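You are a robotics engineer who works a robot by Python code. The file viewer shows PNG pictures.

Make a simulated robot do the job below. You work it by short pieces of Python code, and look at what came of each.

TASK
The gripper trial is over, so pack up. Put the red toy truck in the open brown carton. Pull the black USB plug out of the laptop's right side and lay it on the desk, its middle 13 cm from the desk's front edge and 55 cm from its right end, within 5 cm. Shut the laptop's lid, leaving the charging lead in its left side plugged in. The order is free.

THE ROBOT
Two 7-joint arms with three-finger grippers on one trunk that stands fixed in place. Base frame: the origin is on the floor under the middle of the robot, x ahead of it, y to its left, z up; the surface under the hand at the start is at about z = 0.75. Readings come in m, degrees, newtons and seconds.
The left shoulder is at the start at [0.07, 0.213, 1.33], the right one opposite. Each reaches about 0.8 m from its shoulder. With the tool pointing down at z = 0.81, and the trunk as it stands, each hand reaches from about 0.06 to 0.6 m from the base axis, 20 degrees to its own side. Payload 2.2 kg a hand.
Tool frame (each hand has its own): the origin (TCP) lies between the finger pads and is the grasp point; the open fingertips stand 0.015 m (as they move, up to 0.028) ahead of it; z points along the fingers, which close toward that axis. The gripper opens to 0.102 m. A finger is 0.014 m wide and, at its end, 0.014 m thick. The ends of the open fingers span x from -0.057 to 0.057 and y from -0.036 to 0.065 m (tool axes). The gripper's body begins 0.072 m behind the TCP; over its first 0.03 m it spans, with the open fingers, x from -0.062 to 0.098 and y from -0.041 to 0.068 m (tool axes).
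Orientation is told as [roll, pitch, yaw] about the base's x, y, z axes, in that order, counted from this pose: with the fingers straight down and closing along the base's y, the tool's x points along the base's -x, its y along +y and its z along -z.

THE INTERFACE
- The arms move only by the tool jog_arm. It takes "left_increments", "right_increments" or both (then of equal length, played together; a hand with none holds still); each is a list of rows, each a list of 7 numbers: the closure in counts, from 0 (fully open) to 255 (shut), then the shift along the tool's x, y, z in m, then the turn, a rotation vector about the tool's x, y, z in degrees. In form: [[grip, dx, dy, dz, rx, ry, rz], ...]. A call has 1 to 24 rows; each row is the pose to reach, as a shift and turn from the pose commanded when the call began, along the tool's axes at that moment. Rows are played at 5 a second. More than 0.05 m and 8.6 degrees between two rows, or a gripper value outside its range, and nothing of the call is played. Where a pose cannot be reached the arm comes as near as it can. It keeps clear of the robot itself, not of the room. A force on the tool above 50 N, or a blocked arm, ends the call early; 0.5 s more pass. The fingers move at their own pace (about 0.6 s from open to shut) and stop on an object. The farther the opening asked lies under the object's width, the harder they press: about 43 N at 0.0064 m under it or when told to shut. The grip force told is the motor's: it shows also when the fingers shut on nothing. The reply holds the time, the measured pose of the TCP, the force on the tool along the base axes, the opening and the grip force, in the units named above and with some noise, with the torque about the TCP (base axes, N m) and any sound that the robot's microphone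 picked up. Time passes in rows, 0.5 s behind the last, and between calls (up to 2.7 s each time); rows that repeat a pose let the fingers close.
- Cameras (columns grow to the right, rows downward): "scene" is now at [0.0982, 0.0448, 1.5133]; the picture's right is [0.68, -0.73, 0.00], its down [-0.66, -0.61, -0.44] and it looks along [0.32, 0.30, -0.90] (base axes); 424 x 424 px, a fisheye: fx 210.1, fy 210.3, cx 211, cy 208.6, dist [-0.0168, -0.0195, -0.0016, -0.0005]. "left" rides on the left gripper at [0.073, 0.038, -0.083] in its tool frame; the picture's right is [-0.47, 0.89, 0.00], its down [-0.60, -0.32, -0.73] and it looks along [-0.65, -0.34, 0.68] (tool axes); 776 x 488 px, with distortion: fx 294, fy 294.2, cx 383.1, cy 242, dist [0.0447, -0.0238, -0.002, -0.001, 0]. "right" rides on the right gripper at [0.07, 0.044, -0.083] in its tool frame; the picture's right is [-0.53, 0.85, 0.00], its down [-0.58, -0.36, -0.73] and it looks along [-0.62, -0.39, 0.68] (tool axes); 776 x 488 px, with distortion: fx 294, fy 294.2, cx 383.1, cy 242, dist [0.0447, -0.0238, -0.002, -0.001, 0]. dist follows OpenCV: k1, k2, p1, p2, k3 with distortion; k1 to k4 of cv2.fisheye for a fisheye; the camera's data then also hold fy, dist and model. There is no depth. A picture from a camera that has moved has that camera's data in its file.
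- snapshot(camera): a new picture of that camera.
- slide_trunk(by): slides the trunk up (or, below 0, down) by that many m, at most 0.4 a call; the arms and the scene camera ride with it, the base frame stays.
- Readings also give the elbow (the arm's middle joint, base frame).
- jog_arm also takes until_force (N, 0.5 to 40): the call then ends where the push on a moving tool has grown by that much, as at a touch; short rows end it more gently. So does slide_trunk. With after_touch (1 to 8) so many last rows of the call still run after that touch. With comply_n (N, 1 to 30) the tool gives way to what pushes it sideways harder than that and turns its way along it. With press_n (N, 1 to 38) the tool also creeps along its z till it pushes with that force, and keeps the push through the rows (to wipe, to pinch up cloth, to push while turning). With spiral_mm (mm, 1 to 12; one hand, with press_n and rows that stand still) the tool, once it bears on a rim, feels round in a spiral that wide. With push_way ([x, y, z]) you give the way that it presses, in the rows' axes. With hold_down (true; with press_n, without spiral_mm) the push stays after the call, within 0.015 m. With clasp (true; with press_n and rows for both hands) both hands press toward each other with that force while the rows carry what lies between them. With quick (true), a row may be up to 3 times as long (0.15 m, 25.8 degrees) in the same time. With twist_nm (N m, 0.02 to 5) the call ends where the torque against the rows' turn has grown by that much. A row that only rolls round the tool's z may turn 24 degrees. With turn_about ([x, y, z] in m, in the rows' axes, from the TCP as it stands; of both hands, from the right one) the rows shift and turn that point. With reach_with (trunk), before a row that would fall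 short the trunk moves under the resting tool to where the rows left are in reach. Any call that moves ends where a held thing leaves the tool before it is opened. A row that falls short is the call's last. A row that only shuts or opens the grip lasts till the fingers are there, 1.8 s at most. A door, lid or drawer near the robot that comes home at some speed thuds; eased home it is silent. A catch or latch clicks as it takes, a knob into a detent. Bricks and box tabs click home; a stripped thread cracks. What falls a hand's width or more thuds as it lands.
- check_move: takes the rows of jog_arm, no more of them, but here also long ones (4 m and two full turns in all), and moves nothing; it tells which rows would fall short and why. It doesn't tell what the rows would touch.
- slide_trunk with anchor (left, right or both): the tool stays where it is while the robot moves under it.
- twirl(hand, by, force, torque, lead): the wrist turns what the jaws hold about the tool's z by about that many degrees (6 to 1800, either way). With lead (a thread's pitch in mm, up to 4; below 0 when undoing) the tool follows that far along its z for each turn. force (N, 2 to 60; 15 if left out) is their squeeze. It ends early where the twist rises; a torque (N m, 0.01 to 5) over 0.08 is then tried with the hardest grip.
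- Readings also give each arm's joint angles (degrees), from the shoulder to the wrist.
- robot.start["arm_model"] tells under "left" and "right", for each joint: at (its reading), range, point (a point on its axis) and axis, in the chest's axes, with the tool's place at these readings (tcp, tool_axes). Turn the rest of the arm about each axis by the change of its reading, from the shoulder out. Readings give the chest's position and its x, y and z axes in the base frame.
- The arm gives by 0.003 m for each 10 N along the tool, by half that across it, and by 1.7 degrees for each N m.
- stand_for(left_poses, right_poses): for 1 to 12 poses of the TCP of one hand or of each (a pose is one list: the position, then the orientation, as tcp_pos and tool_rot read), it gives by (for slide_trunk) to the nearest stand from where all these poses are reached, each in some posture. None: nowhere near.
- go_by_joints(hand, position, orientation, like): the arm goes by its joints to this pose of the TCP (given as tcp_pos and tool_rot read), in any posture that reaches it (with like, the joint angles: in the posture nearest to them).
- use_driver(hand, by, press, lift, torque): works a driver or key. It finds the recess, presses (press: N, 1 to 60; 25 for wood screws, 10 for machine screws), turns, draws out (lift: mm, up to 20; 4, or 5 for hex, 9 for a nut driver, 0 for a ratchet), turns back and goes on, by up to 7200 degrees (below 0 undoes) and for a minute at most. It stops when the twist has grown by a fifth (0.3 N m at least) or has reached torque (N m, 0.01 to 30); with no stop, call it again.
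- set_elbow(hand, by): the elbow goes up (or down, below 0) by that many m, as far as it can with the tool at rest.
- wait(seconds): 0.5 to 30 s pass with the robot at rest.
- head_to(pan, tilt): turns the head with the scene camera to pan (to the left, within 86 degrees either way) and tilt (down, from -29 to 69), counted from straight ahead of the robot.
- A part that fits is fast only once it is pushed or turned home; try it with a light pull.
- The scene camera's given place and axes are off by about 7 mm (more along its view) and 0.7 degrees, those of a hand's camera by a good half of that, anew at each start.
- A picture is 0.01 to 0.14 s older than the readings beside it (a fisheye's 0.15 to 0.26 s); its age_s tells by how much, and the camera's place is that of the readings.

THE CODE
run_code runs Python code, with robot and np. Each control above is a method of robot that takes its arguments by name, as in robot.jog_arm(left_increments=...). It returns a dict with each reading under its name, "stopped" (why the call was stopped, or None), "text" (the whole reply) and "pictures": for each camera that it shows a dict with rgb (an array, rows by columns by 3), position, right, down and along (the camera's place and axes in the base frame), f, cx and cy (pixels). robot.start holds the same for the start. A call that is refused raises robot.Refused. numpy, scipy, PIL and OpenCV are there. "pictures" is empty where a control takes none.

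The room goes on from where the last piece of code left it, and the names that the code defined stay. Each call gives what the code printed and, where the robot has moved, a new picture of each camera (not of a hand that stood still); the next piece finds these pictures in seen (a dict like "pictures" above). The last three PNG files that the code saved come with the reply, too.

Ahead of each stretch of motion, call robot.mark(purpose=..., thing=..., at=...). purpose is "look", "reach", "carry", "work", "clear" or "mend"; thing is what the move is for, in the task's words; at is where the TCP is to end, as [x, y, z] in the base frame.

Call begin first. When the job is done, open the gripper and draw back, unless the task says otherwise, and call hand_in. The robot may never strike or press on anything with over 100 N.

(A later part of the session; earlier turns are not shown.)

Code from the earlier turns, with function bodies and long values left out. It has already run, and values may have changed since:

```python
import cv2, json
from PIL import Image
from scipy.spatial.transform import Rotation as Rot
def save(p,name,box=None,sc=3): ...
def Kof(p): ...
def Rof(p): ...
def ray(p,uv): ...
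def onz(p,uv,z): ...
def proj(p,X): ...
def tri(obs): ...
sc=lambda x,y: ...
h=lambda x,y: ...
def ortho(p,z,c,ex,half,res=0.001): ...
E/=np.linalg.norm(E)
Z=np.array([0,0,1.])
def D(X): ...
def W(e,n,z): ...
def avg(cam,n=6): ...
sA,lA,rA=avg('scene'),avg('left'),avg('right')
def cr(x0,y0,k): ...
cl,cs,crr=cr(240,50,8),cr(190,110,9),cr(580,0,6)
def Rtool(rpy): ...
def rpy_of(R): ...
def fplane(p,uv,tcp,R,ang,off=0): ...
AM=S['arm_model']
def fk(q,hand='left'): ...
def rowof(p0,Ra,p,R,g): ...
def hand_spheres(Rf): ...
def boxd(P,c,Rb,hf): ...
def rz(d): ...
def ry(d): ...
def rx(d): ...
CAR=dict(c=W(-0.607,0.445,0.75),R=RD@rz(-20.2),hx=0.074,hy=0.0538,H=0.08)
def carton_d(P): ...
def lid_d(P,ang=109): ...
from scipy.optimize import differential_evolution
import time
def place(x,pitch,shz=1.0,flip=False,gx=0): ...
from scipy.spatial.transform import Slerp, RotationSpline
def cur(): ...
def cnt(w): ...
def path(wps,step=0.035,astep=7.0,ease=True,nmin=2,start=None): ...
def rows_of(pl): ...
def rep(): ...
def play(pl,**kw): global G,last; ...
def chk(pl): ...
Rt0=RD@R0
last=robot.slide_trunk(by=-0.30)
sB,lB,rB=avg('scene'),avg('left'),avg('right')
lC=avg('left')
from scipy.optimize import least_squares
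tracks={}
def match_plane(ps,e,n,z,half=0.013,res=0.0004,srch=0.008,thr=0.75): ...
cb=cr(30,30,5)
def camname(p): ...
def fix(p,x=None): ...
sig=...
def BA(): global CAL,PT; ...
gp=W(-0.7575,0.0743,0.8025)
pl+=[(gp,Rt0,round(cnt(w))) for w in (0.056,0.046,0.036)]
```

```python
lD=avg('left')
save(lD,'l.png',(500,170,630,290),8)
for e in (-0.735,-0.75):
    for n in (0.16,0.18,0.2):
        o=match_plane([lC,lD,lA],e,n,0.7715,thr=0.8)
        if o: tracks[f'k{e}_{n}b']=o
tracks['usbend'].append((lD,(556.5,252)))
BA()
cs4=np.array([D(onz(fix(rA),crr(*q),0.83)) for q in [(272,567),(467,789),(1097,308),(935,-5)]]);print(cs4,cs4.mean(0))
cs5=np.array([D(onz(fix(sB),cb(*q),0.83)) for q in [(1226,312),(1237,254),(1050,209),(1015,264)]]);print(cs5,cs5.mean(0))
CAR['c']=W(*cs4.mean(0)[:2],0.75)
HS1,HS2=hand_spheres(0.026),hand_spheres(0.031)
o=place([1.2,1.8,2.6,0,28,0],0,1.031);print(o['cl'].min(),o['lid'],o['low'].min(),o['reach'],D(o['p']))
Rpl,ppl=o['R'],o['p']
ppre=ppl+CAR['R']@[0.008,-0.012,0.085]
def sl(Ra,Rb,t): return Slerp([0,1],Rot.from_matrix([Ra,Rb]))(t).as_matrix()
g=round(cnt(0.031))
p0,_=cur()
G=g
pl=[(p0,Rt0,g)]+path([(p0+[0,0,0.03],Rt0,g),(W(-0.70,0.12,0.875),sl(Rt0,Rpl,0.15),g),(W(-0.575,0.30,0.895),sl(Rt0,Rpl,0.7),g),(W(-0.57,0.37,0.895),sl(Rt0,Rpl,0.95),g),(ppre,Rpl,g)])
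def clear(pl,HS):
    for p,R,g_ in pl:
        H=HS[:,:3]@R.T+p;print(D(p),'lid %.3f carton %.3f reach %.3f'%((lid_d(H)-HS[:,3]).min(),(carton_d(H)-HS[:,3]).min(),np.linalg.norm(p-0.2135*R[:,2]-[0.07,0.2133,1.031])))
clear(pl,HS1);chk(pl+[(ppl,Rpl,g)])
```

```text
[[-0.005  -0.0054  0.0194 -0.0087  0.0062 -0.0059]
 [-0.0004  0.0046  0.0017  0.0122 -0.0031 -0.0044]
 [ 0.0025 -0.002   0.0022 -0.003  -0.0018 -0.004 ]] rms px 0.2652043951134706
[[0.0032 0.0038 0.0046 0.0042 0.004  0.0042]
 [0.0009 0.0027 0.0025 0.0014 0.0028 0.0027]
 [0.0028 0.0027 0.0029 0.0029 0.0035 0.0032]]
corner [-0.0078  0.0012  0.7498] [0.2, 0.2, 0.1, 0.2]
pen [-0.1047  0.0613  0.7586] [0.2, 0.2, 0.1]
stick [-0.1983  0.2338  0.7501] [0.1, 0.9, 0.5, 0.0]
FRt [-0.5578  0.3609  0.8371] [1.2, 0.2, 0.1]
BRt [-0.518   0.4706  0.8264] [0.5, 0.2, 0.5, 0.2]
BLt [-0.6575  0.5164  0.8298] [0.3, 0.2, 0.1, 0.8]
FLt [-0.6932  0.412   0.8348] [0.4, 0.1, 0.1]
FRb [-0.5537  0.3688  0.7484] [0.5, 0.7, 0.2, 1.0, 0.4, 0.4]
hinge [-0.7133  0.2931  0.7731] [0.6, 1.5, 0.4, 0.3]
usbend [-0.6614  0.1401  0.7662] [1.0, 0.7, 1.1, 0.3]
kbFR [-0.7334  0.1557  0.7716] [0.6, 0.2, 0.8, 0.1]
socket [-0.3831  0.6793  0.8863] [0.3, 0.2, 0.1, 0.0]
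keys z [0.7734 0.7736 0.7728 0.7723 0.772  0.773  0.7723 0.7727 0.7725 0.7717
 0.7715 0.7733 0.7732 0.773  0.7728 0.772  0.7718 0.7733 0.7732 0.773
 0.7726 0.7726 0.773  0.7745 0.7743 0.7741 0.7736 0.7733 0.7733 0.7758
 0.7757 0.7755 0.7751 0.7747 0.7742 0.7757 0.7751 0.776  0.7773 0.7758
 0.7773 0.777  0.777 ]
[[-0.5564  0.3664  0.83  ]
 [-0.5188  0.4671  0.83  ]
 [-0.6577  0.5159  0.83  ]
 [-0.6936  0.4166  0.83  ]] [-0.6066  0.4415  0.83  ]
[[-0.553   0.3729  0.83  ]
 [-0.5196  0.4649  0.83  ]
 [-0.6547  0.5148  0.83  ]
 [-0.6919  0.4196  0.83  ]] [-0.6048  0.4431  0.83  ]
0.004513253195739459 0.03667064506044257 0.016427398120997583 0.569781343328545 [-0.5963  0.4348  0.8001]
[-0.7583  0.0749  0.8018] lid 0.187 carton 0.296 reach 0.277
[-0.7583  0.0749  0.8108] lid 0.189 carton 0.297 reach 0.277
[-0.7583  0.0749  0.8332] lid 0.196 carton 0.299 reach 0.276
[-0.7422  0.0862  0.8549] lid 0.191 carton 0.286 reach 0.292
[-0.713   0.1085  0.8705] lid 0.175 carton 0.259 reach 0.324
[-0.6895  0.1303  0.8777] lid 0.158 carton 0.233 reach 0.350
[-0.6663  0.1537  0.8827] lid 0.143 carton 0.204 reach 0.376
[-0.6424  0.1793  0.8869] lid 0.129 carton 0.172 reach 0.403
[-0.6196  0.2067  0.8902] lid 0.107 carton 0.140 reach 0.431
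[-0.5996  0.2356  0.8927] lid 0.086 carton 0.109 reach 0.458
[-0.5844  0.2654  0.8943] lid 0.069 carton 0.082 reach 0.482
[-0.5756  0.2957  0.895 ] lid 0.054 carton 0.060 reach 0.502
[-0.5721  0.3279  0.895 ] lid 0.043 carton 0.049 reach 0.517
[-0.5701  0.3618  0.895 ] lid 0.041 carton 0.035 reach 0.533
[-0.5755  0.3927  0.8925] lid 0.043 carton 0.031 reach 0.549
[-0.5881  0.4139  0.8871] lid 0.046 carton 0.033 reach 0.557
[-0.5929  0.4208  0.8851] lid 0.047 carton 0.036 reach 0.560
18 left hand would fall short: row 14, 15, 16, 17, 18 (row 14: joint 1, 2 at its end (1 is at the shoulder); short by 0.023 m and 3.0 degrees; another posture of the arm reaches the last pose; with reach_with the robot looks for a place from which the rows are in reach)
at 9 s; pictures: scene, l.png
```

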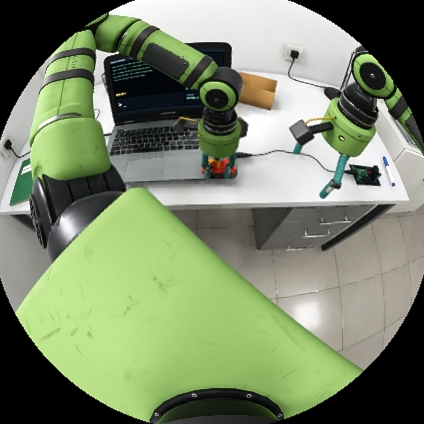

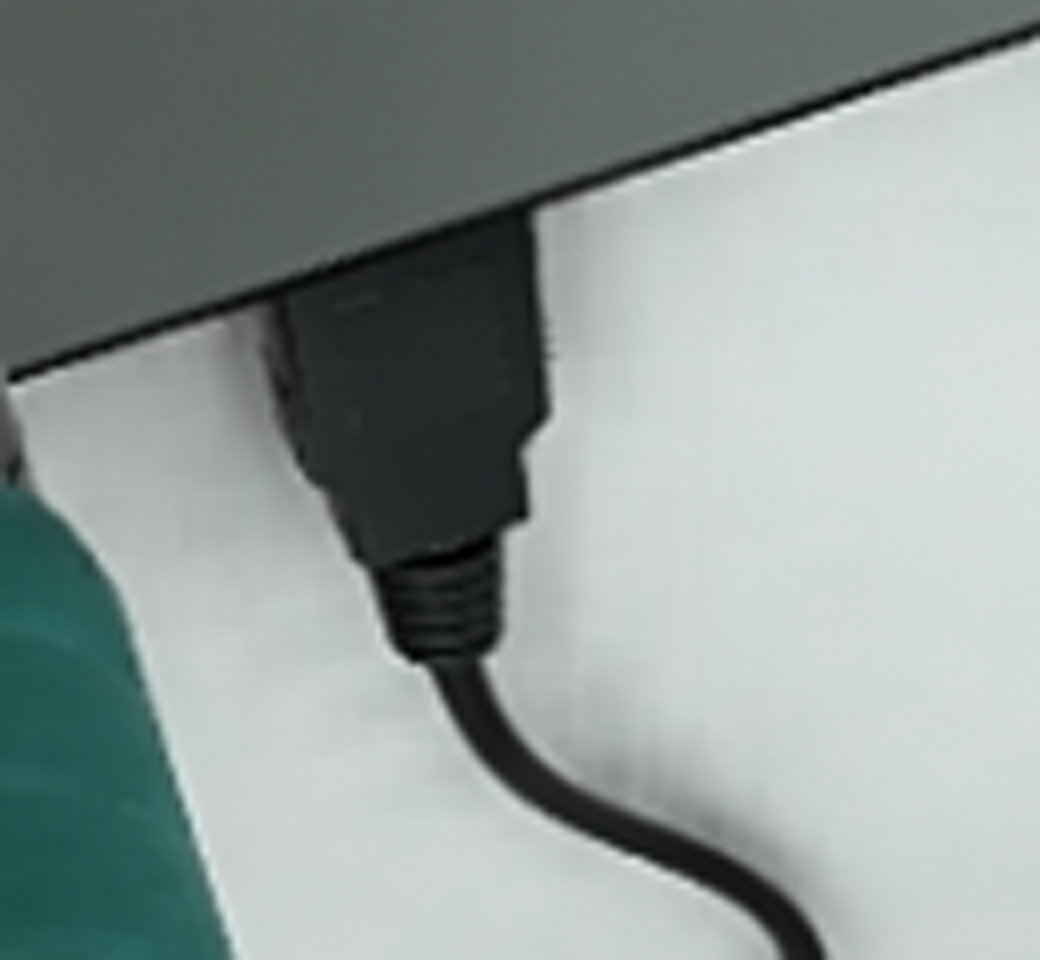

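```python
RNG=np.array(AM['left']['range'])
def FK(q):
    p,R,pts=fk(q);c=np.array(last['chest position']);return p+c,R,pts+c
def ik(p,R,q0,ez=None):
    def f(q):
        a,b,pts=FK(q);r=[(a-p)*1000,Rot.from_matrix(R.T@b).as_rotvec()*300,(q-q0)*0.002]
        if ez is not None:r.append([(pts[3][2]-ez)*100])
        return np.concatenate(r)
    o=least_squares(f,np.clip(q0,RNG[:,0]+1,RNG[:,1]-1),bounds=(RNG[:,0],RNG[:,1]));return o.x,np.abs(o.fun[:6]).max()
qn=np.array(last['left_joint angles']);print(FK(qn)[0],cur()[0])
plift=p0+[0,0,0.085]
qa,_=ik(plift,Rt0,qn,1.18);print(qa)
qs=np.array([70,55,-70,120,100,-80,10.])
print(ik(ppl,Rpl,qs,1.02),ik(ppre,Rpl,qs,1.03))
def armclear(q,ang=109):
    p,R,pts=FK(q);H=HS1[:,:3]@R.T+p
    A=np.r_[np.linspace(pts[1],pts[3],8),np.linspace(pts[3],pts[5],10)]
    return min((lid_d(H,ang)-HS1[:,3]).min(),lid_d(A,ang).min()-0.05)
for tg in (W(-0.72,0.11,0.89),W(-0.68,0.14,0.89),W(-0.64,0.18,0.89),W(-0.6,0.24,0.89)):
  for ez in (0.96,1.02,1.08,1.13):
    Rg=sl(Rt0,Rpl,0.25)
    qb,er=ik(tg,Rg,qs,ez);Q=np.linspace(qa,qb,21);F=[FK(q) for q in Q];P=np.array([f[0] for f in F])
    t=np.clip((P-plift)@(tg-plift)/np.sum((tg-plift)**2),0,1)
    dev=np.linalg.norm(P-plift-np.outer(t,tg-plift),axis=1).max()
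    print(D(tg),ez,qb.round(0),'er %.2f dev %.3f / %.3f zmin %.3f zmax %.3f tilt %.0f lid %.3f'%(er,dev,np.linalg.norm(P-np.linspace(plift,tg,21),axis=1).max(),P[:,2].min(),P[:,2].max(),max(np.degrees(np.arccos(-f[1][2,2])) for f in F[1:]),min(armclear(q) for q in Q)))
```

```text
[0.343  0.2504 0.802 ] [0.3435 0.2516 0.8018]
[-25.9939 123.2288  31.3431 133.1044 113.1078 -71.078   10.3413]
(array([  88.7948,   30.8977, -100.4178,   36.0839,   82.7334,  -58.791 ,
        -55.3259]), np.float64(0.0004927705093971113)) (array([ 87.8927,  33.0834, -71.9164,  44.1297,  60.7696, -77.1375,
       -55.495 ]), np.float64(0.00036605075837137235))
[-0.72  0.11  0.89] 0.96 [  70.   58.  -50.  127.   87. -115.   13.] er 0.24 dev 0.090 / 0.096 zmin 0.865 zmax 0.897 tilt 7 lid 0.156
[-0.72  0.11  0.89] 1.02 [  82.   62.  -65.  127.   90. -107.   13.] er 0.00 dev 0.088 / 0.093 zmin 0.866 zmax 0.897 tilt 9 lid 0.158
[-0.72  0.11  0.89] 1.08 [109.  64. -97. 127.  96. -94.  13.] er 0.00 dev 0.082 / 0.086 zmin 0.864 zmax 0.897 tilt 16 lid 0.163
[-0.72  0.11  0.89] 1.13 [ 130.   60. -122.  127.  101.  -83.   11.] er 0.00 dev 0.073 / 0.076 zmin 0.862 zmax 0.896 tilt 22 lid 0.167
[-0.68  0.14  0.89] 0.96 [  72.   51.  -54.  115.   82. -115.    7.] er 0.23 dev 0.106 / 0.114 zmin 0.857 zmax 0.899 tilt 9 lid 0.125
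[-0.68  0.14  0.89] 1.02 [  84.   55.  -68.  115.   87. -107.    8.] er 0.00 dev 0.100 / 0.108 zmin 0.857 zmax 0.898 tilt 12 lid 0.130
[-0.68  0.14  0.89] 1.08 [106.  57. -96. 115.  94. -93.   8.] er 0.00 dev 0.090 / 0.097 zmin 0.856 zmax 0.897 tilt 18 lid 0.140
[-0.68  0.14  0.89] 1.13 [ 124.   54. -118.  115.  101.  -82.    6.] er 0.00 dev 0.079 / 0.084 zmin 0.854 zmax 0.895 tilt 25 lid 0.150
[-0.64  0.18  0.89] 0.96 [  74.   44.  -54.  101.   75. -115.   -2.] er 0.21 dev 0.131 / 0.136 zmin 0.847 zmax 0.902 tilt 12 lid 0.083
[-0.64  0.18  0.89] 1.02 [  85.   48.  -69.  101.   82. -106.   -0.] er 0.00 dev 0.121 / 0.126 zmin 0.847 zmax 0.901 tilt 15 lid 0.091
[-0.64  0.18  0.89] 1.08 [104.  50. -95. 101.  93. -93.   0.] er 0.00 dev 0.105 / 0.110 zmin 0.844 zmax 0.898 tilt 21 lid 0.108
[-0.64  0.18  0.89] 1.13 [ 119.   47. -117.  101.  102.  -81.   -1.] er 0.00 dev 0.089 / 0.094 zmin 0.840 zmax 0.896 tilt 28 lid 0.124
[-0.6   0.24  0.89] 0.96 [  75.   34.  -49.   79.   62. -115.  -19.] er 0.19 dev 0.171 / 0.172 zmin 0.832 zmax 0.911 tilt 15 lid 0.015
[-0.6   0.24  0.89] 1.02 [  85.   39.  -68.   79.   75. -105.  -14.] er 0.00 dev 0.153 / 0.155 zmin 0.829 zmax 0.906 tilt 18 lid 0.031
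[-0.6   0.24  0.89] 1.08 [102.  41. -96.  79.  92. -91. -13.] er 0.00 dev 0.127 / 0.130 zmin 0.819 zmax 0.900 tilt 25 lid 0.057
[-0.6   0.24  0.89] 1.13 [ 116.   37. -120.   79.  106.  -79.  -15.] er 0.00 dev 0.105 / 0.108 zmin 0.809 zmax 0.896 tilt 32 lid 0.073
at 9 s; pictures: none, as the robot has not moved
```

```python
robot.mark(purpose='carry',thing='red toy truck',at=[float(v) for v in ppl])
pl=[(p0,Rt0,g)]+path([(p0+[0,0,0.085],Rt0,g)],step=0.025)
play(pl)
if last['stopped'] is None and last['left_gripper_force']>15:
    lE=robot.snapshot(camera='left')['pictures']['left']
    tg=W(-0.68,0.14,0.89);Rg=sl(Rt0,Rpl,0.25);qb,_=ik(tg,Rg,qs,1.04)
    last=robot.go_by_joints(hand='left',position=[float(v) for v in tg],orientation=[float(v) for v in rpy_of(Rg)],like=[float(v) for v in qb]);rep()
    lF=avg('left')
    pl=path([(W(-0.575,0.30,0.895),sl(Rt0,Rpl,0.7),g),(W(-0.57,0.37,0.895),sl(Rt0,Rpl,0.95),g),(ppre,Rpl,g)])
    clear(pl,HS1);chk(pl+[(ppl,Rpl,g)])
```

```text
stopped: None | t 10.7 tcp [0.3435 0.2516 0.8887] desk [-0.7583  0.0749  0.8887] rot [0.2, -0.2, -45.0] 
 F(desk) [-0.1418  0.141   0.1   ] T [0.03, 0.0, -0.01] w 0.0359 gf 39.5 
 q [-23.9, 125.2, 28.9, 133.2, 114.4, -69.1, 9.7] elbow [0.171, 0.4521, 1.1868] chest [0.0004, -0.0007, 1.0309]
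  left joints allow a turn about the tool's z of [180.0, -170.0]
Traceback (most recent call last):
  File "code17", line 8, in <module>
    last=robot.go_by_joints(hand='left',position=[float(v) for v in tg],orientation=[float(v) for v in rpy_of(Rg)],like=[float(v) for v in qb]);rep()
Refused: it found no way there; nothing moved
at 11 s; pictures: scene, left
```

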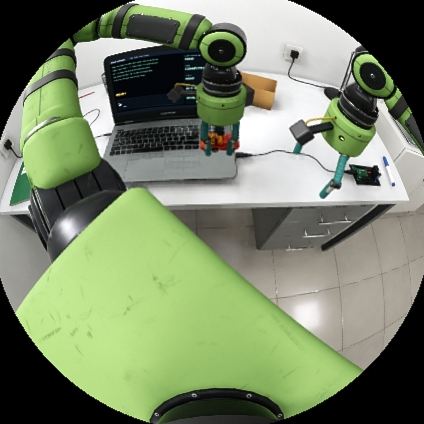

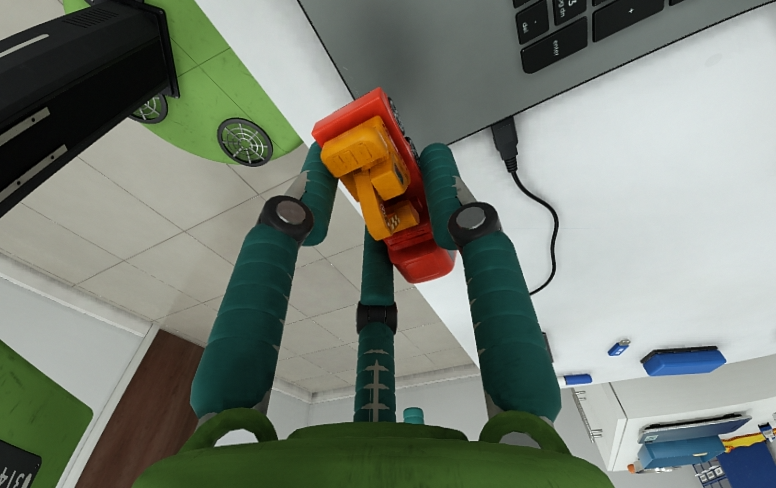

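```python
lE=avg('left')
qa=np.array(last['left_joint angles']);plift=cur()[0]
done=False
for tgd in ((-0.68,0.16,0.91),(-0.72,0.14,0.90),(-0.74,0.16,0.91),(-0.76,0.13,0.90)):
  for ez in (1.08,1.12,1.04):
    tg=W(*tgd);Rg=sl(Rt0,Rpl,0.25)
    qb,er=ik(tg,Rg,qs,ez);Q=np.linspace(qa,qb,21);F=[FK(q) for q in Q];P=np.array([f[0] for f in F])
    c_=min(armclear(q) for q in Q)
    print(tgd,ez,qb.round(0),'zmin %.3f lid %.3f'%(P[:,2].min(),c_))
    if c_<0.08: continue
    try:
        last=robot.go_by_joints(hand='left',position=[float(v) for v in tg],orientation=[float(v) for v in rpy_of(Rg)],like=[float(v) for v in qb]);rep();done=True;break
    except robot.Refused as e: print(e)
  if done: break
if done:
    lF=avg('left')
    pl=path([(W(-0.575,0.30,0.895),sl(Rt0,Rpl,0.7),g),(W(-0.57,0.37,0.895),sl(Rt0,Rpl,0.95),g),(ppre,Rpl,g)])
    clear(pl,HS1);chk(pl+[(ppl,Rpl,g)])
```

```text
(-0.68, 0.16, 0.91) 1.08 [105.  57. -92. 110.  95. -97.   3.] zmin 0.866 lid 0.129
it found no way there; nothing moved
(-0.68, 0.16, 0.91) 1.12 [ 120.   55. -111.  110.  100.  -88.    2.] zmin 0.863 lid 0.138
it found no way there; nothing moved
(-0.68, 0.16, 0.91) 1.04 [  90.   56.  -72.  110.   89. -106.    4.] zmin 0.869 lid 0.121
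it found no way there; nothing moved
(-0.72, 0.14, 0.9) 1.08 [109.  64. -96. 121.  96. -95.   6.] zmin 0.868 lid 0.149
it found no way there; nothing moved
(-0.72, 0.14, 0.9) 1.12 [ 127.   62. -118.  121.  100.  -86.    5.] zmin 0.865 lid 0.154
it found no way there; nothing moved
(-0.72, 0.14, 0.9) 1.04 [  90.   64.  -74.  121.   92. -104.    6.] zmin 0.872 lid 0.144
it found no way there; nothing moved
(-0.74, 0.16, 0.91) 1.08 [112.  68. -98. 119.  97. -96.   0.] zmin 0.875 lid 0.139
it found no way there; nothing moved
(-0.74, 0.16, 0.91) 1.12 [ 132.   65. -122.  119.  101.  -87.   -1.] zmin 0.869 lid 0.139
it found no way there; nothing moved
(-0.74, 0.16, 0.91) 1.04 [  90.   67.  -71.  119.   92. -105.    1.] zmin 0.881 lid 0.135
it found no way there; nothing moved
(-0.76, 0.13, 0.9) 1.08 [ 117.   72. -103.  128.   97.  -95.    5.] zmin 0.874 lid 0.161
it found no way there; nothing moved
(-0.76, 0.13, 0.9) 1.12 [ 139.   68. -129.  128.  101.  -86.    4.] zmin 0.869 lid 0.164
it found no way there; nothing moved
(-0.76, 0.13, 0.9) 1.04 [  90.   72.  -72.  128.   94. -104.    6.] zmin 0.879 lid 0.158
it found no way there; nothing moved
at 11 s; pictures: scene
```

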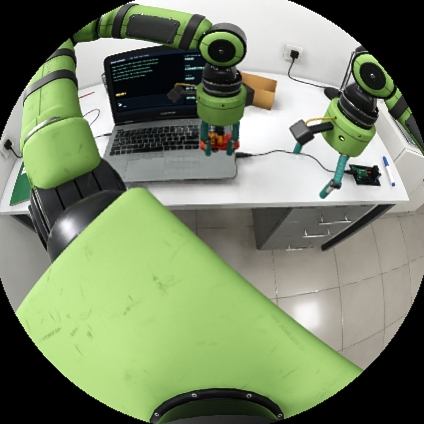

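```python
t0=time.time()
tail=[(W(-0.68,0.15,0.89),sl(Rt0,Rpl,0.5),g),(W(-0.575,0.30,0.895),sl(Rt0,Rpl,0.8),g),(W(-0.57,0.37,0.895),sl(Rt0,Rpl,0.95),g),(ppre,Rpl,g),(ppl,Rpl,g)]
for via in [None,(-0.82,0.15,0.89),(-0.86,0.18,0.87),(-0.92,0.18,0.87),(-0.92,0.2,0.92),(-0.98,0.16,0.87),(-0.8,0.2,1.0),(-0.7,0.15,1.1)]:
  for Rv in (Rt0,Rpl):
    pl=([] if via is None else [(W(*via),Rv,g)])+tail
    print(via,robot.check_move(left_increments=rows_of(pl))['text'][:190])
print(time.time()-t0)
```

```text
None left hand would fall short: row 3, 4, 5 (row 3: joint 1, 2 at its end (1 is at the shoulder); short by 0.029 m and 2.0 degrees; another posture of the arm reaches the last pose; with reach_w
None left hand would fall short: row 3, 4, 5 (row 3: joint 1, 2 at its end (1 is at the shoulder); short by 0.029 m and 2.0 degrees; another posture of the arm reaches the last pose; with reach_w
(-0.82, 0.15, 0.89) left hand would fall short: row 4, 5, 6 (row 4: joint 1, 2 at its end (1 is at the shoulder); short by 0.024 m and 2.0 degrees; another posture of the arm reaches the last pose; with reach_w
(-0.82, 0.15, 0.89) left hand would fall short: row 1, 4, 5, 6 (row 1: joint 4 at its end (1 is at the shoulder); short by 0.024 m and 9.0 degrees; another posture of the arm reaches the last pose; with reach_w
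(-0.86, 0.18, 0.87) left hand would fall short: row 4, 5, 6 (row 4: joint 1, 2 at its end (1 is at the shoulder); short by 0.024 m and 2.0 degrees; another posture of the arm reaches the last pose; with reach_w
(-0.86, 0.18, 0.87) every row is in reach
(-0.92, 0.18, 0.87) left hand would fall short: row 4, 5, 6 (row 4: joint 1, 2 at its end (1 is at the shoulder); short by 0.03 m and 2.0 degrees; another posture of the arm reaches the last pose; with reach_wi
(-0.92, 0.18, 0.87) left hand would fall short: row 1, 4, 5, 6 (row 1: joint 4, 6 at its end (1 is at the shoulder); short by 0.049 m and 9.0 degrees; another posture of the arm reaches the last pose; with reac
(-0.92, 0.2, 0.92) left hand would fall short: row 4, 5, 6 (row 4: joint 1, 2 at its end (1 is at the shoulder); short by 0.034 m and 2.0 degrees; another posture of the arm reaches the last pose; with reach_w
(-0.92, 0.2, 0.92) left hand would fall short: row 4, 5, 6 (row 4: joint 1, 2 at its end (1 is at the shoulder); short by 0.034 m and 2.0 degrees; another posture of the arm reaches the last pose; with reach_w
(-0.98, 0.16, 0.87) left hand would fall short: row 4, 5, 6 (row 4: joint 1, 2 at its end (1 is at the shoulder); short by 0.035 m and 2.0 degrees; another posture of the arm reaches the last pose; with reach_w
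(-0.98, 0.16, 0.87) left hand would fall short: row 1, 2, 4, 5, 6 (row 1: joint 4 at its end (1 is at the shoulder); short by 0.149 m and 22.0 degrees; another posture of the arm reaches the last pose; with rea
(-0.8, 0.2, 1.0) left hand would fall short: row 4, 5, 6 (row 4: joint 1, 2 at its end (1 is at the shoulder); short by 0.024 m and 2.0 degrees; another posture of the arm reaches the last pose; with reach_w
(-0.8, 0.2, 1.0) left hand would fall short: row 4, 5, 6 (row 4: joint 1, 2 at its end (1 is at the shoulder); short by 0.024 m and 2.0 degrees; another posture of the arm reaches the last pose; with reach_w
(-0.7, 0.15, 1.1) left hand would fall short: row 4, 5, 6 (row 4: joint 1, 2 at its end (1 is at the shoulder); short by 0.034 m and 2.0 degrees; another posture of the arm reaches the last pose; with reach_w
(-0.7, 0.15, 1.1) left hand would fall short: row 4, 5, 6 (row 4: joint 1, 2 at its end (1 is at the shoulder); short by 0.034 m and 2.0 degrees; another posture of the arm reaches the last pose; with reach_w
8.01293396949768
at 11 s; pictures: scene
```

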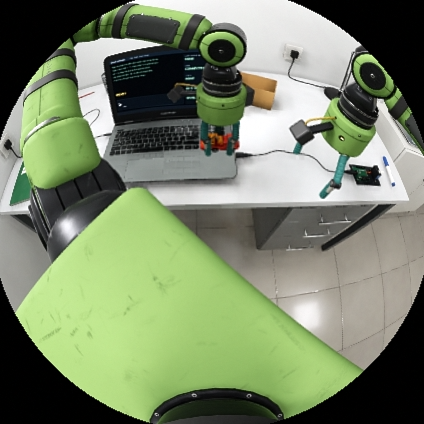

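```python
t0=time.time()
def mk(via,f):
    Rv=sl(Rt0,Rpl,f)
    return path([(W(*via),Rv,g),(W(-0.70,0.19,0.885),sl(Rt0,Rpl,0.8),g)],step=0.03,astep=6)
tail=tail[1:]
for f in (0.7,1.0):
  for z in (0.85,0.87):
    print(f,z)
    for n in (0.22,0.2,0.18,0.16):
        s_=''
        for e in (-0.90,-0.88,-0.86,-0.84,-0.82):
            t=robot.check_move(left_increments=rows_of(mk((e,n,z),f)+tail))['text']
            s_+=' OK ' if t.startswith('every') else (' 12 ' if 'joint 1, 2' in t else ' xx ')
        print('  ',n,s_)
print(time.time()-t0)
```

```text
0.7 0.85
   0.22  OK  12  OK  OK  12 
   0.2  OK  OK  12  12  12 
   0.18  12  OK  12  OK  12 
   0.16  12  12  OK  OK  12 
0.7 0.87
   0.22  12  OK  12  12  12 
   0.2  12  OK  OK  12  12 
   0.18  12  12  OK  12  12 
   0.16  12  12  OK  12  12 
1.0 0.85
   0.22  OK  12  OK  OK  OK 
   0.2  OK  OK  OK  OK  OK 
   0.18  OK  OK  OK  OK  OK 
   0.16  xx  xx  xx  xx  xx 
1.0 0.87
   0.22  OK  OK  OK  OK  OK 
   0.2  12  OK  OK  12  12 
   0.18  12  12  OK  OK  OK 
   0.16  xx  xx  xx  xx  xx 
28.08966827392578
at 11 s; pictures: scene
```

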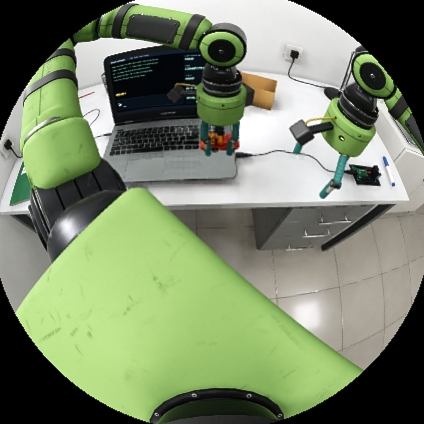

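```python
pl=mk((-0.85,0.19,0.85),1.0)
t=robot.check_move(left_increments=rows_of(pl+tail))['text'];print(t)
c_=min((lid_d(HS1[:,:3]@R.T+p)-HS1[:,3]).min() for p,R,_ in pl);print(c_)
if t.startswith('every') and c_>0.04:
    robot.mark(purpose='carry',thing='red toy truck',at=[float(v) for v in ppl])
    play(pl)
    lF=robot.snapshot(camera='left')['pictures']['left']
    pl=path([(W(-0.59,0.29,0.895),sl(Rt0,Rpl,0.85),g),(W(-0.565,0.37,0.897),sl(Rt0,Rpl,0.95),g),(ppre,Rpl,g)],step=0.03)
    clear(pl,HS1)
    t=robot.check_move(left_increments=rows_of(pl+[(ppl,Rpl,g)]))['text'];print(t)
```

```text
left hand would fall short: row 15, 16, 17 (row 15: joint 1, 2 at its end (1 is at the shoulder); short by 0.031 m and 2.0 degrees; another posture of the arm reaches the last pose; with reach_with the robot looks for a place from which the rows are in reach)
0.09197827258333313
at 11 s; pictures: scene
```

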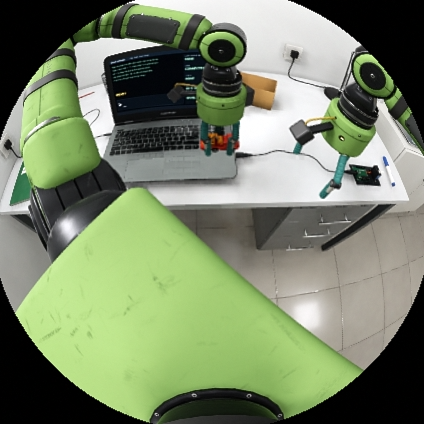

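```python
done=False
for tgd,f,ez,q0_ in (((-0.74,0.19,0.89),0.6,1.0,[70,65,-55,120,90,-90,-20]),((-0.78,0.19,0.89),0.6,0.99,[50,70,-40,120,90,-90,-20]),((-0.82,0.18,0.89),0.5,0.99,[20,75,-10,125,90,-95,-10]),((-0.84,0.16,0.89),0.0,1.01,[50,80,-35,125,90,-105,0]),((-0.86,0.17,0.90),0.2,1.0,[10,80,0,125,90,-105,0])):
    tg=W(*tgd);Rg=sl(Rt0,Rpl,f)
    qb,er=ik(tg,Rg,np.array(q0_,float),ez);Q=np.linspace(qa,qb,21);F=[FK(q) for q in Q];P=np.array([f_[0] for f_ in F])
    c_=min(armclear(q) for q in Q)
    print(tgd,ez,qb.round(0),'er %.2f zmin %.3f lid %.3f'%(er,P[:,2].min(),c_))
    if c_<0.07 or qb[1]>85: continue
    try:
        last=robot.go_by_joints(hand='left',position=[float(v) for v in tg],orientation=[float(v) for v in rpy_of(Rg)],like=[float(v) for v in qb]);rep();done=True;break
    except robot.Refused as e: print(e)
if done:
    lF=avg('left')
    pl=path([(W(-0.59,0.29,0.895),sl(Rt0,Rpl,0.85),g),(W(-0.565,0.37,0.897),sl(Rt0,Rpl,0.95),g),(ppre,Rpl,g)],step=0.03)
    clear(pl,HS1);chk(pl+[(ppl,Rpl,g)])
```

```text
(-0.74, 0.19, 0.89) 1.0 [  70.   68.  -53.  123.   76. -106.   -9.] er 0.00 zmin 0.872 lid 0.101
it found no way there; nothing moved
(-0.78, 0.19, 0.89) 0.99 [  54.   73.  -35.  127.   77. -107.  -13.] er 0.00 zmin 0.883 lid 0.103
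it found no way there; nothing moved
(-0.82, 0.18, 0.89) 0.99 [  32.   79.  -12.  130.   82. -108.  -14.] er 0.00 zmin 0.889 lid 0.113
it found no way there; nothing moved
(-0.84, 0.16, 0.89) 1.01 [  40.   82.  -21.  124.   96. -109.   -7.] er 0.00 zmin 0.889 lid 0.133
it found no way there; nothing moved
(-0.86, 0.17, 0.9) 1.0 [   8.   82.   15.  127.   92. -111.  -14.] er 0.00 zmin 0.889 lid 0.126
stopped: None | t 12.8 tcp [0.3395 0.3915 0.9003] desk [-0.8604  0.1707  0.9003] rot [5.8, -0.7, -48.9] 
 F(desk) [0.7071 0.0021 0.1   ] T [-0.01, 0.03, 0.01] w 0.0357 gf 38.9 
 q [8.2, 82.5, 14.3, 126.7, 91.9, -110.6, -13.2] elbow [0.1016, 0.5142, 1.0003] chest [0.0005, -0.0007, 1.0314]
[-0.8511  0.1708  0.9   ] lid 0.125 carton 0.263 reach 0.313
[-0.824   0.1721  0.8991] lid 0.124 carton 0.247 reach 0.316
[-0.7869  0.1767  0.8979] lid 0.119 carton 0.226 reach 0.326
[-0.7522  0.1842  0.897 ] lid 0.111 carton 0.207 reach 0.341
[-0.7203  0.1942  0.8963] lid 0.101 carton 0.187 reach 0.359
[-0.6913  0.2065  0.8958] lid 0.093 carton 0.166 reach 0.378
[-0.6652  0.2206  0.8955] lid 0.090 carton 0.144 reach 0.398
[-0.642   0.2362  0.8952] lid 0.085 carton 0.123 reach 0.418
[-0.6219  0.253   0.8951] lid 0.071 carton 0.103 reach 0.437
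[-0.6049  0.2706  0.895 ] lid 0.059 carton 0.084 reach 0.455
[-0.5909  0.2887  0.895 ] lid 0.052 carton 0.069 reach 0.471
[-0.5786  0.3123  0.8955] lid 0.045 carton 0.055 reach 0.493
[-0.5686  0.3432  0.8965] lid 0.043 carton 0.043 reach 0.520
[-0.5651  0.3727  0.897 ] lid 0.047 carton 0.035 reach 0.542
[-0.5746  0.3983  0.8926] lid 0.046 carton 0.031 reach 0.554
[-0.5878  0.4152  0.8871] lid 0.047 carton 0.033 reach 0.558
[-0.5929  0.4208  0.8851] lid 0.047 carton 0.036 reach 0.560
18 every row is in reach
at 13 s; pictures: scene, left
```

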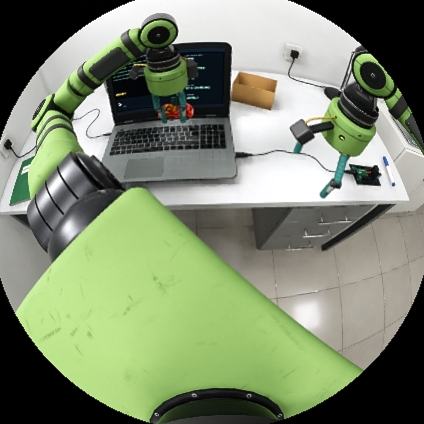

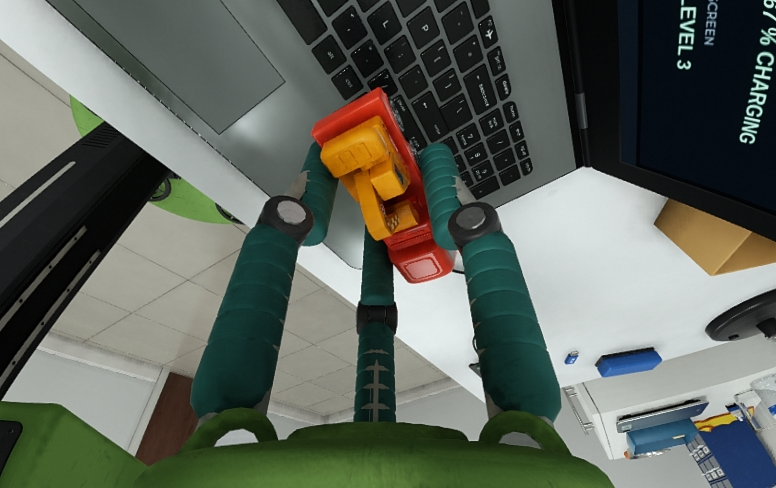

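```python
sF=avg('scene')
play(pl)
lG=avg('left');sG=avg('scene')
def draw(p,segs,name,sc_=2,box=None):
    im=cv2.resize(p['rgb'],None,fx=sc_,fy=sc_,interpolation=cv2.INTER_CUBIC)
    for a,b in segs:
        uv=proj(p,np.linspace(a,b,30));uv=uv[uv[:,0]>-5e3]
        if len(uv)>1: cv2.polylines(im,[(((uv+.5)*sc_-.5)*8).astype(np.int32)],False,(255,0,255),1,cv2.LINE_AA,3)
    if box: im=im[box[1]*sc_:box[3]*sc_,box[0]*sc_:box[2]*sc_]
    Image.fromarray(im).save(name)
def carsegs():
    c=[CAR['c']+CAR['R']@[a*CAR['hx'],b*CAR['hy'],0] for a,b in((1,1),(1,-1),(-1,-1),(-1,1))];hh=Z*CAR['H']
    return [(c[i],c[i-1]) for i in range(4)]+[(c[i]+hh,c[i-1]+hh) for i in range(4)]+[(x,x+hh) for x in c]
draw(fix(lG),carsegs(),'l.png')
```

```text
stopped: None | t 17.2 tcp [0.7033 0.3745 0.8844] desk [-0.5918  0.4167  0.8844] rot [28.0, -0.1, -65.9] 
 F(desk) [-0.0025  0.8485  0.7   ] T [-0.04, -0.02, 0.0] w 0.0357 gf 39.6 
 q [87.5, 33.2, -69.7, 45.6, 59.3, -78.7, -55.5] elbow [0.3342, 0.3586, 1.0223] chest [-0.0006, 0.0005, 1.0254]
  left joints allow a turn about the tool's z of [120.0, -240.0]
at 19 s; pictures: scene, left, l.png
```

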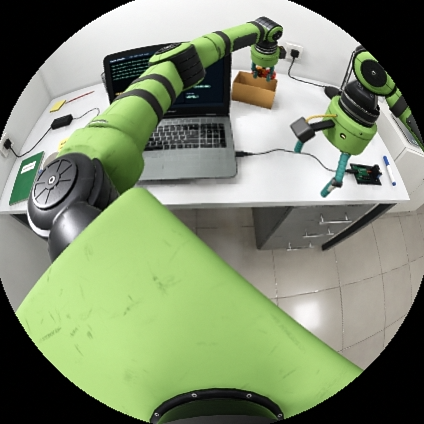

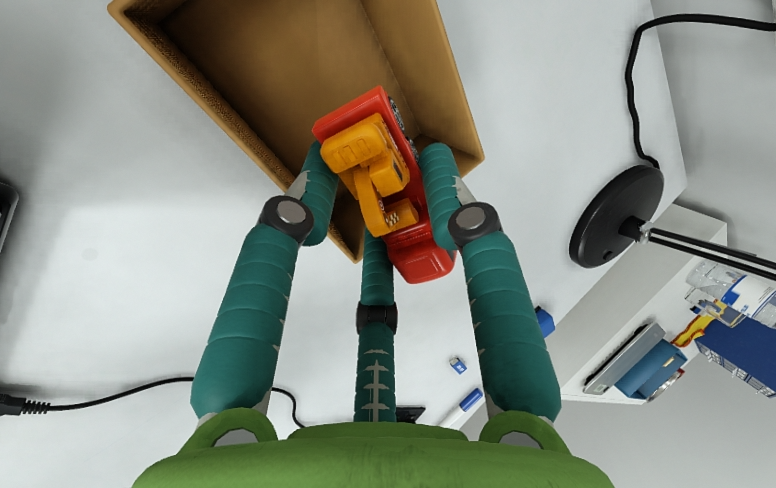

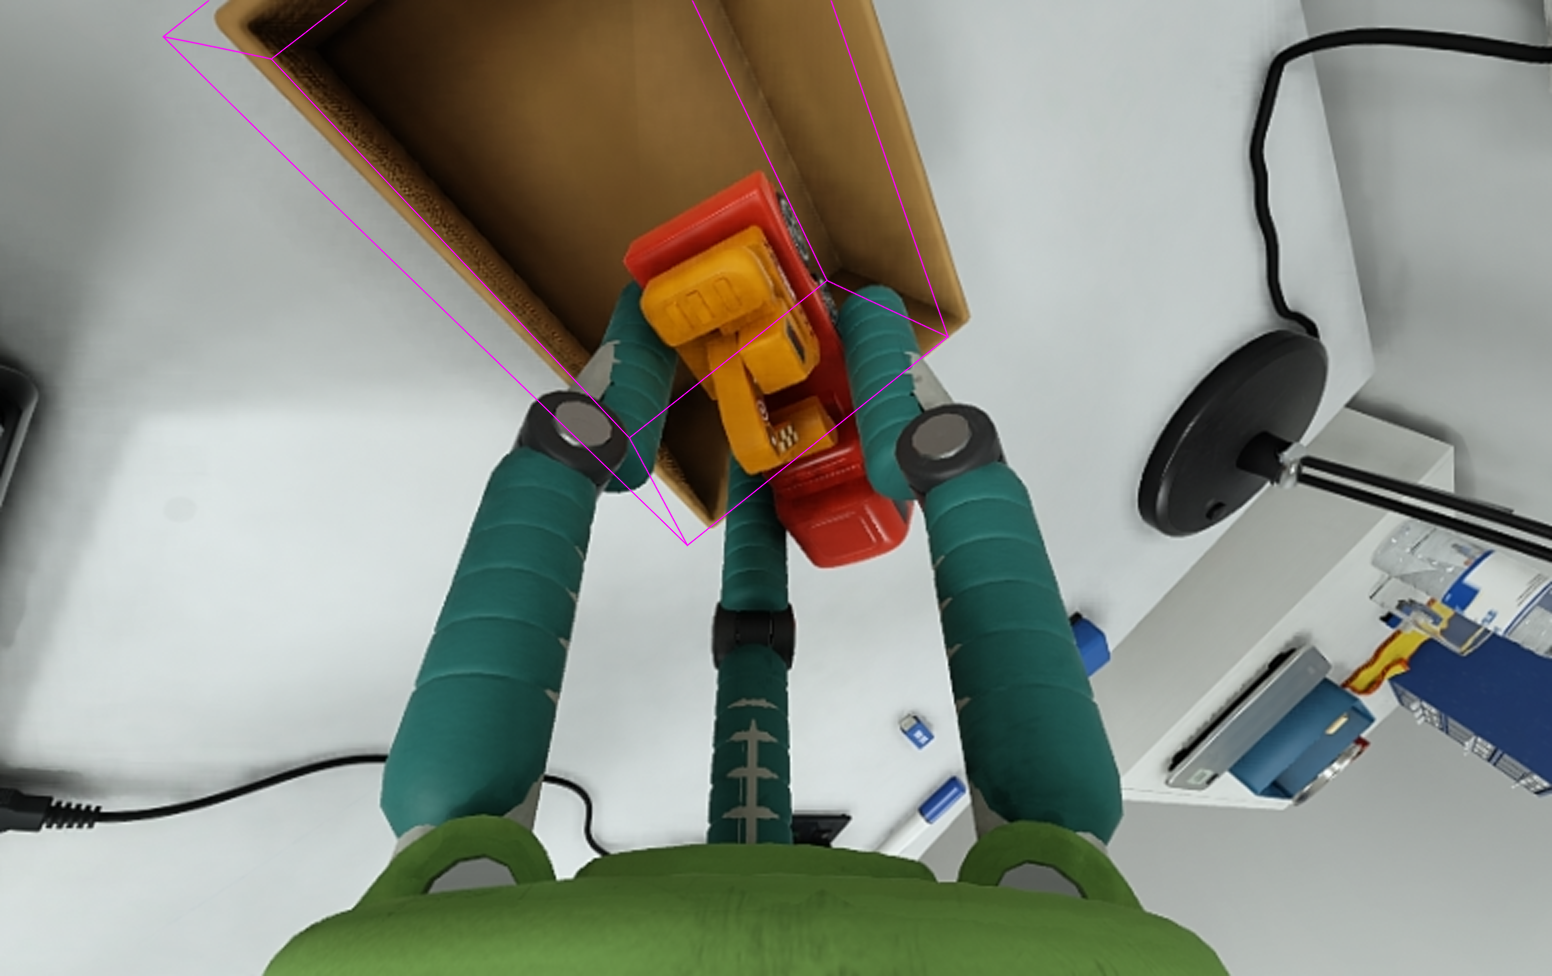

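```python
for cam in (lG,fix(lG)):
  for z in (0.825,0.83,0.835):
    c3=np.array([D(onz(cam,h(*q),z)) for q in [(212,18),(710,529),(971,319),(873,0)]])
    print(z,c3[:3,:2].ravel(),'L %.4f W %.4f'%(np.linalg.norm(c3[0]-c3[1]),np.linalg.norm(c3[1]-c3[2])),'c',(c3[0]+c3[2])[:2]/2,'ang',np.degrees(np.arctan2(*(c3[1]-c3[0])[1::-1])).round(1),np.degrees(np.arctan2(*(c3[2]-c3[3])[1::-1])).round(1))
  print('floor FL',D(onz(cam,h(312,50),0.753)))
# finger geometry as seen now
tp,tR=cur()
for cam in (lG,fix(lG)):
    print(fplane(cam,h(941,437),tp,tR,90,0.009),fplane(cam,h(583,424),tp,tR,-30,0.009))
```

```text
0.825 [-0.692   0.4266 -0.549   0.3739 -0.5099  0.4792] L 0.1524 W 0.1123 c [-0.6009  0.4529] ang -20.2 -20.2
0.83 [-0.691   0.427  -0.5527  0.3761 -0.5149  0.4778] L 0.1473 W 0.1086 c [-0.603   0.4524] ang -20.2 -20.2
0.835 [-0.69    0.4274 -0.5565  0.3782 -0.52    0.4765] L 0.1423 W 0.1048 c [-0.605   0.4519] ang -20.2 -20.2
floor FL [-0.6878  0.4278  0.753 ]
0.825 [-0.6914  0.4228 -0.5482  0.3714 -0.5099  0.4766] L 0.1520 W 0.1119 c [-0.6006  0.4497] ang -19.7 -20.2
0.83 [-0.6903  0.4231 -0.5519  0.3735 -0.5148  0.4752] L 0.1470 W 0.1082 c [-0.6026  0.4492] ang -19.7 -20.2
0.835 [-0.6892  0.4235 -0.5556  0.3756 -0.5198  0.4738] L 0.1420 W 0.1045 c [-0.6045  0.4486] ang -19.7 -20.2
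floor FL [-0.6879  0.4244  0.753 ]
[ 0.0342 -0.0184] [ 0.036 -0.019]
[ 0.0321 -0.0227] [ 0.035  -0.0244]
at 19 s; pictures: none, as the robot has not moved
```

```python
CAR.update(c=W(-0.603,0.451,0.75),hx=0.0722,hy=0.0528)
HS1,HS2=hand_spheres(0.0255),hand_spheres(0.030)
def f(x):
    o=place(x,0,1.025)
    v=np.r_[o['cl'].min()-0.004,o['lid']-0.028,o['low'].min(),0.577-o['reach']]*100
    return x[2]+0.0015*(x[4]**2+x[5]**2)+20*np.maximum(-v,0).sum()
rs=differential_evolution(f,[(-2,3),(-1,3),(0,6),(-3,3),(20,35),(-6,6)],maxiter=200,popsize=12,seed=1,polish=False)
o=place(rs.x,0,1.025);print(rs.x.round(1),'low',o['low'].min().round(3),'lid',o['lid'].round(3),'cl',o['cl'].min().round(4),o['reach'].round(3),D(o['p']))
Rpl,ppl=o['R'],o['p']
pl=path([(ppl+CAR['R']@[0.002,-0.004,0.04],Rpl,g),(ppl,Rpl,g)],step=0.015)
clear(pl,HS1);chk(pl)
q_,er=ik(ppl,Rpl,np.array(last['left_joint angles']),1.0);print(q_,er,armclear(q_))
```

```text
[ 0.5  2.6  1.9 -0.1 30.6 -0.1] low 0.009 lid 0.028 cl 0.004 0.577 [-0.5969  0.4527  0.7925]
[-0.5926  0.4219  0.879 ] lid 0.047 carton 0.029 reach 0.559
[-0.5941  0.4318  0.8672] lid 0.044 carton 0.029 reach 0.564
[-0.5952  0.4399  0.8548] lid 0.043 carton 0.026 reach 0.568
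[-0.5961  0.4457  0.8419] lid 0.038 carton 0.015 reach 0.571
[-0.5965  0.449   0.8286] lid 0.034 carton 0.011 reach 0.572
[-0.5967  0.4512  0.8145] lid 0.031 carton 0.009 reach 0.575
[-0.5969  0.4526  0.7998] lid 0.029 carton 0.007 reach 0.577
[-0.5969  0.4527  0.7925] lid 0.028 carton 0.004 reach 0.578
8 every row is in reach
[ 84.6674  27.4879 -88.7165  26.9501  74.8877 -57.614  -61.3912] 0.00018233046772397898 0.019490725562800376
at 21 s; pictures: scene
```

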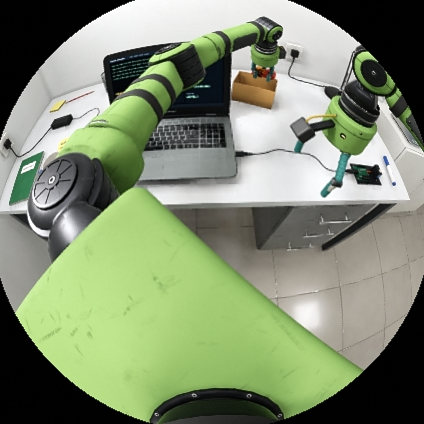

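```python
o=place([1.1,2.55,1.95,0,30.6,0],0,1.025);Rpl,ppl=o['R'],o['p']
pl=path([(ppl+CAR['R']@[0.001,-0.004,0.04],Rpl,g),(ppl,Rpl,g)],step=0.015)
t=robot.check_move(left_increments=rows_of(pl))['text'];print(t,D(ppl),o['reach'])
if t.startswith('every'):
    robot.mark(purpose='carry',thing='red toy truck',at=[float(v) for v in ppl])
    play(pl,until_force=3.0)
    lH=avg('left');draw(fix(lH),carsegs(),'l.png');save(avg('scene'),'s.png',(190,20,310,130),8)
```

```text
every row is in reach [-0.5914  0.4507  0.7926] 0.578091301769078
stopped: None | t 27.6 tcp [0.7273 0.399  0.7917] desk [-0.5923  0.451   0.7917] rot [30.6, -0.1, -65.0] 
 F(desk) [ 0.2132 -0.3529  0.5   ] T [0.05, 0.01, 0.03] w 0.0357 gf 39.5 
 q [80.4, 24.9, -68.3, 24.3, 57.4, -61.2, -63.6] elbow [0.3509, 0.3172, 0.9881] chest [-0.0004, 0.0005, 1.0254]
  left joints allow a turn about the tool's z of [110.0, -240.0]
at 28 s; pictures: scene, left, l.png, s.png
```

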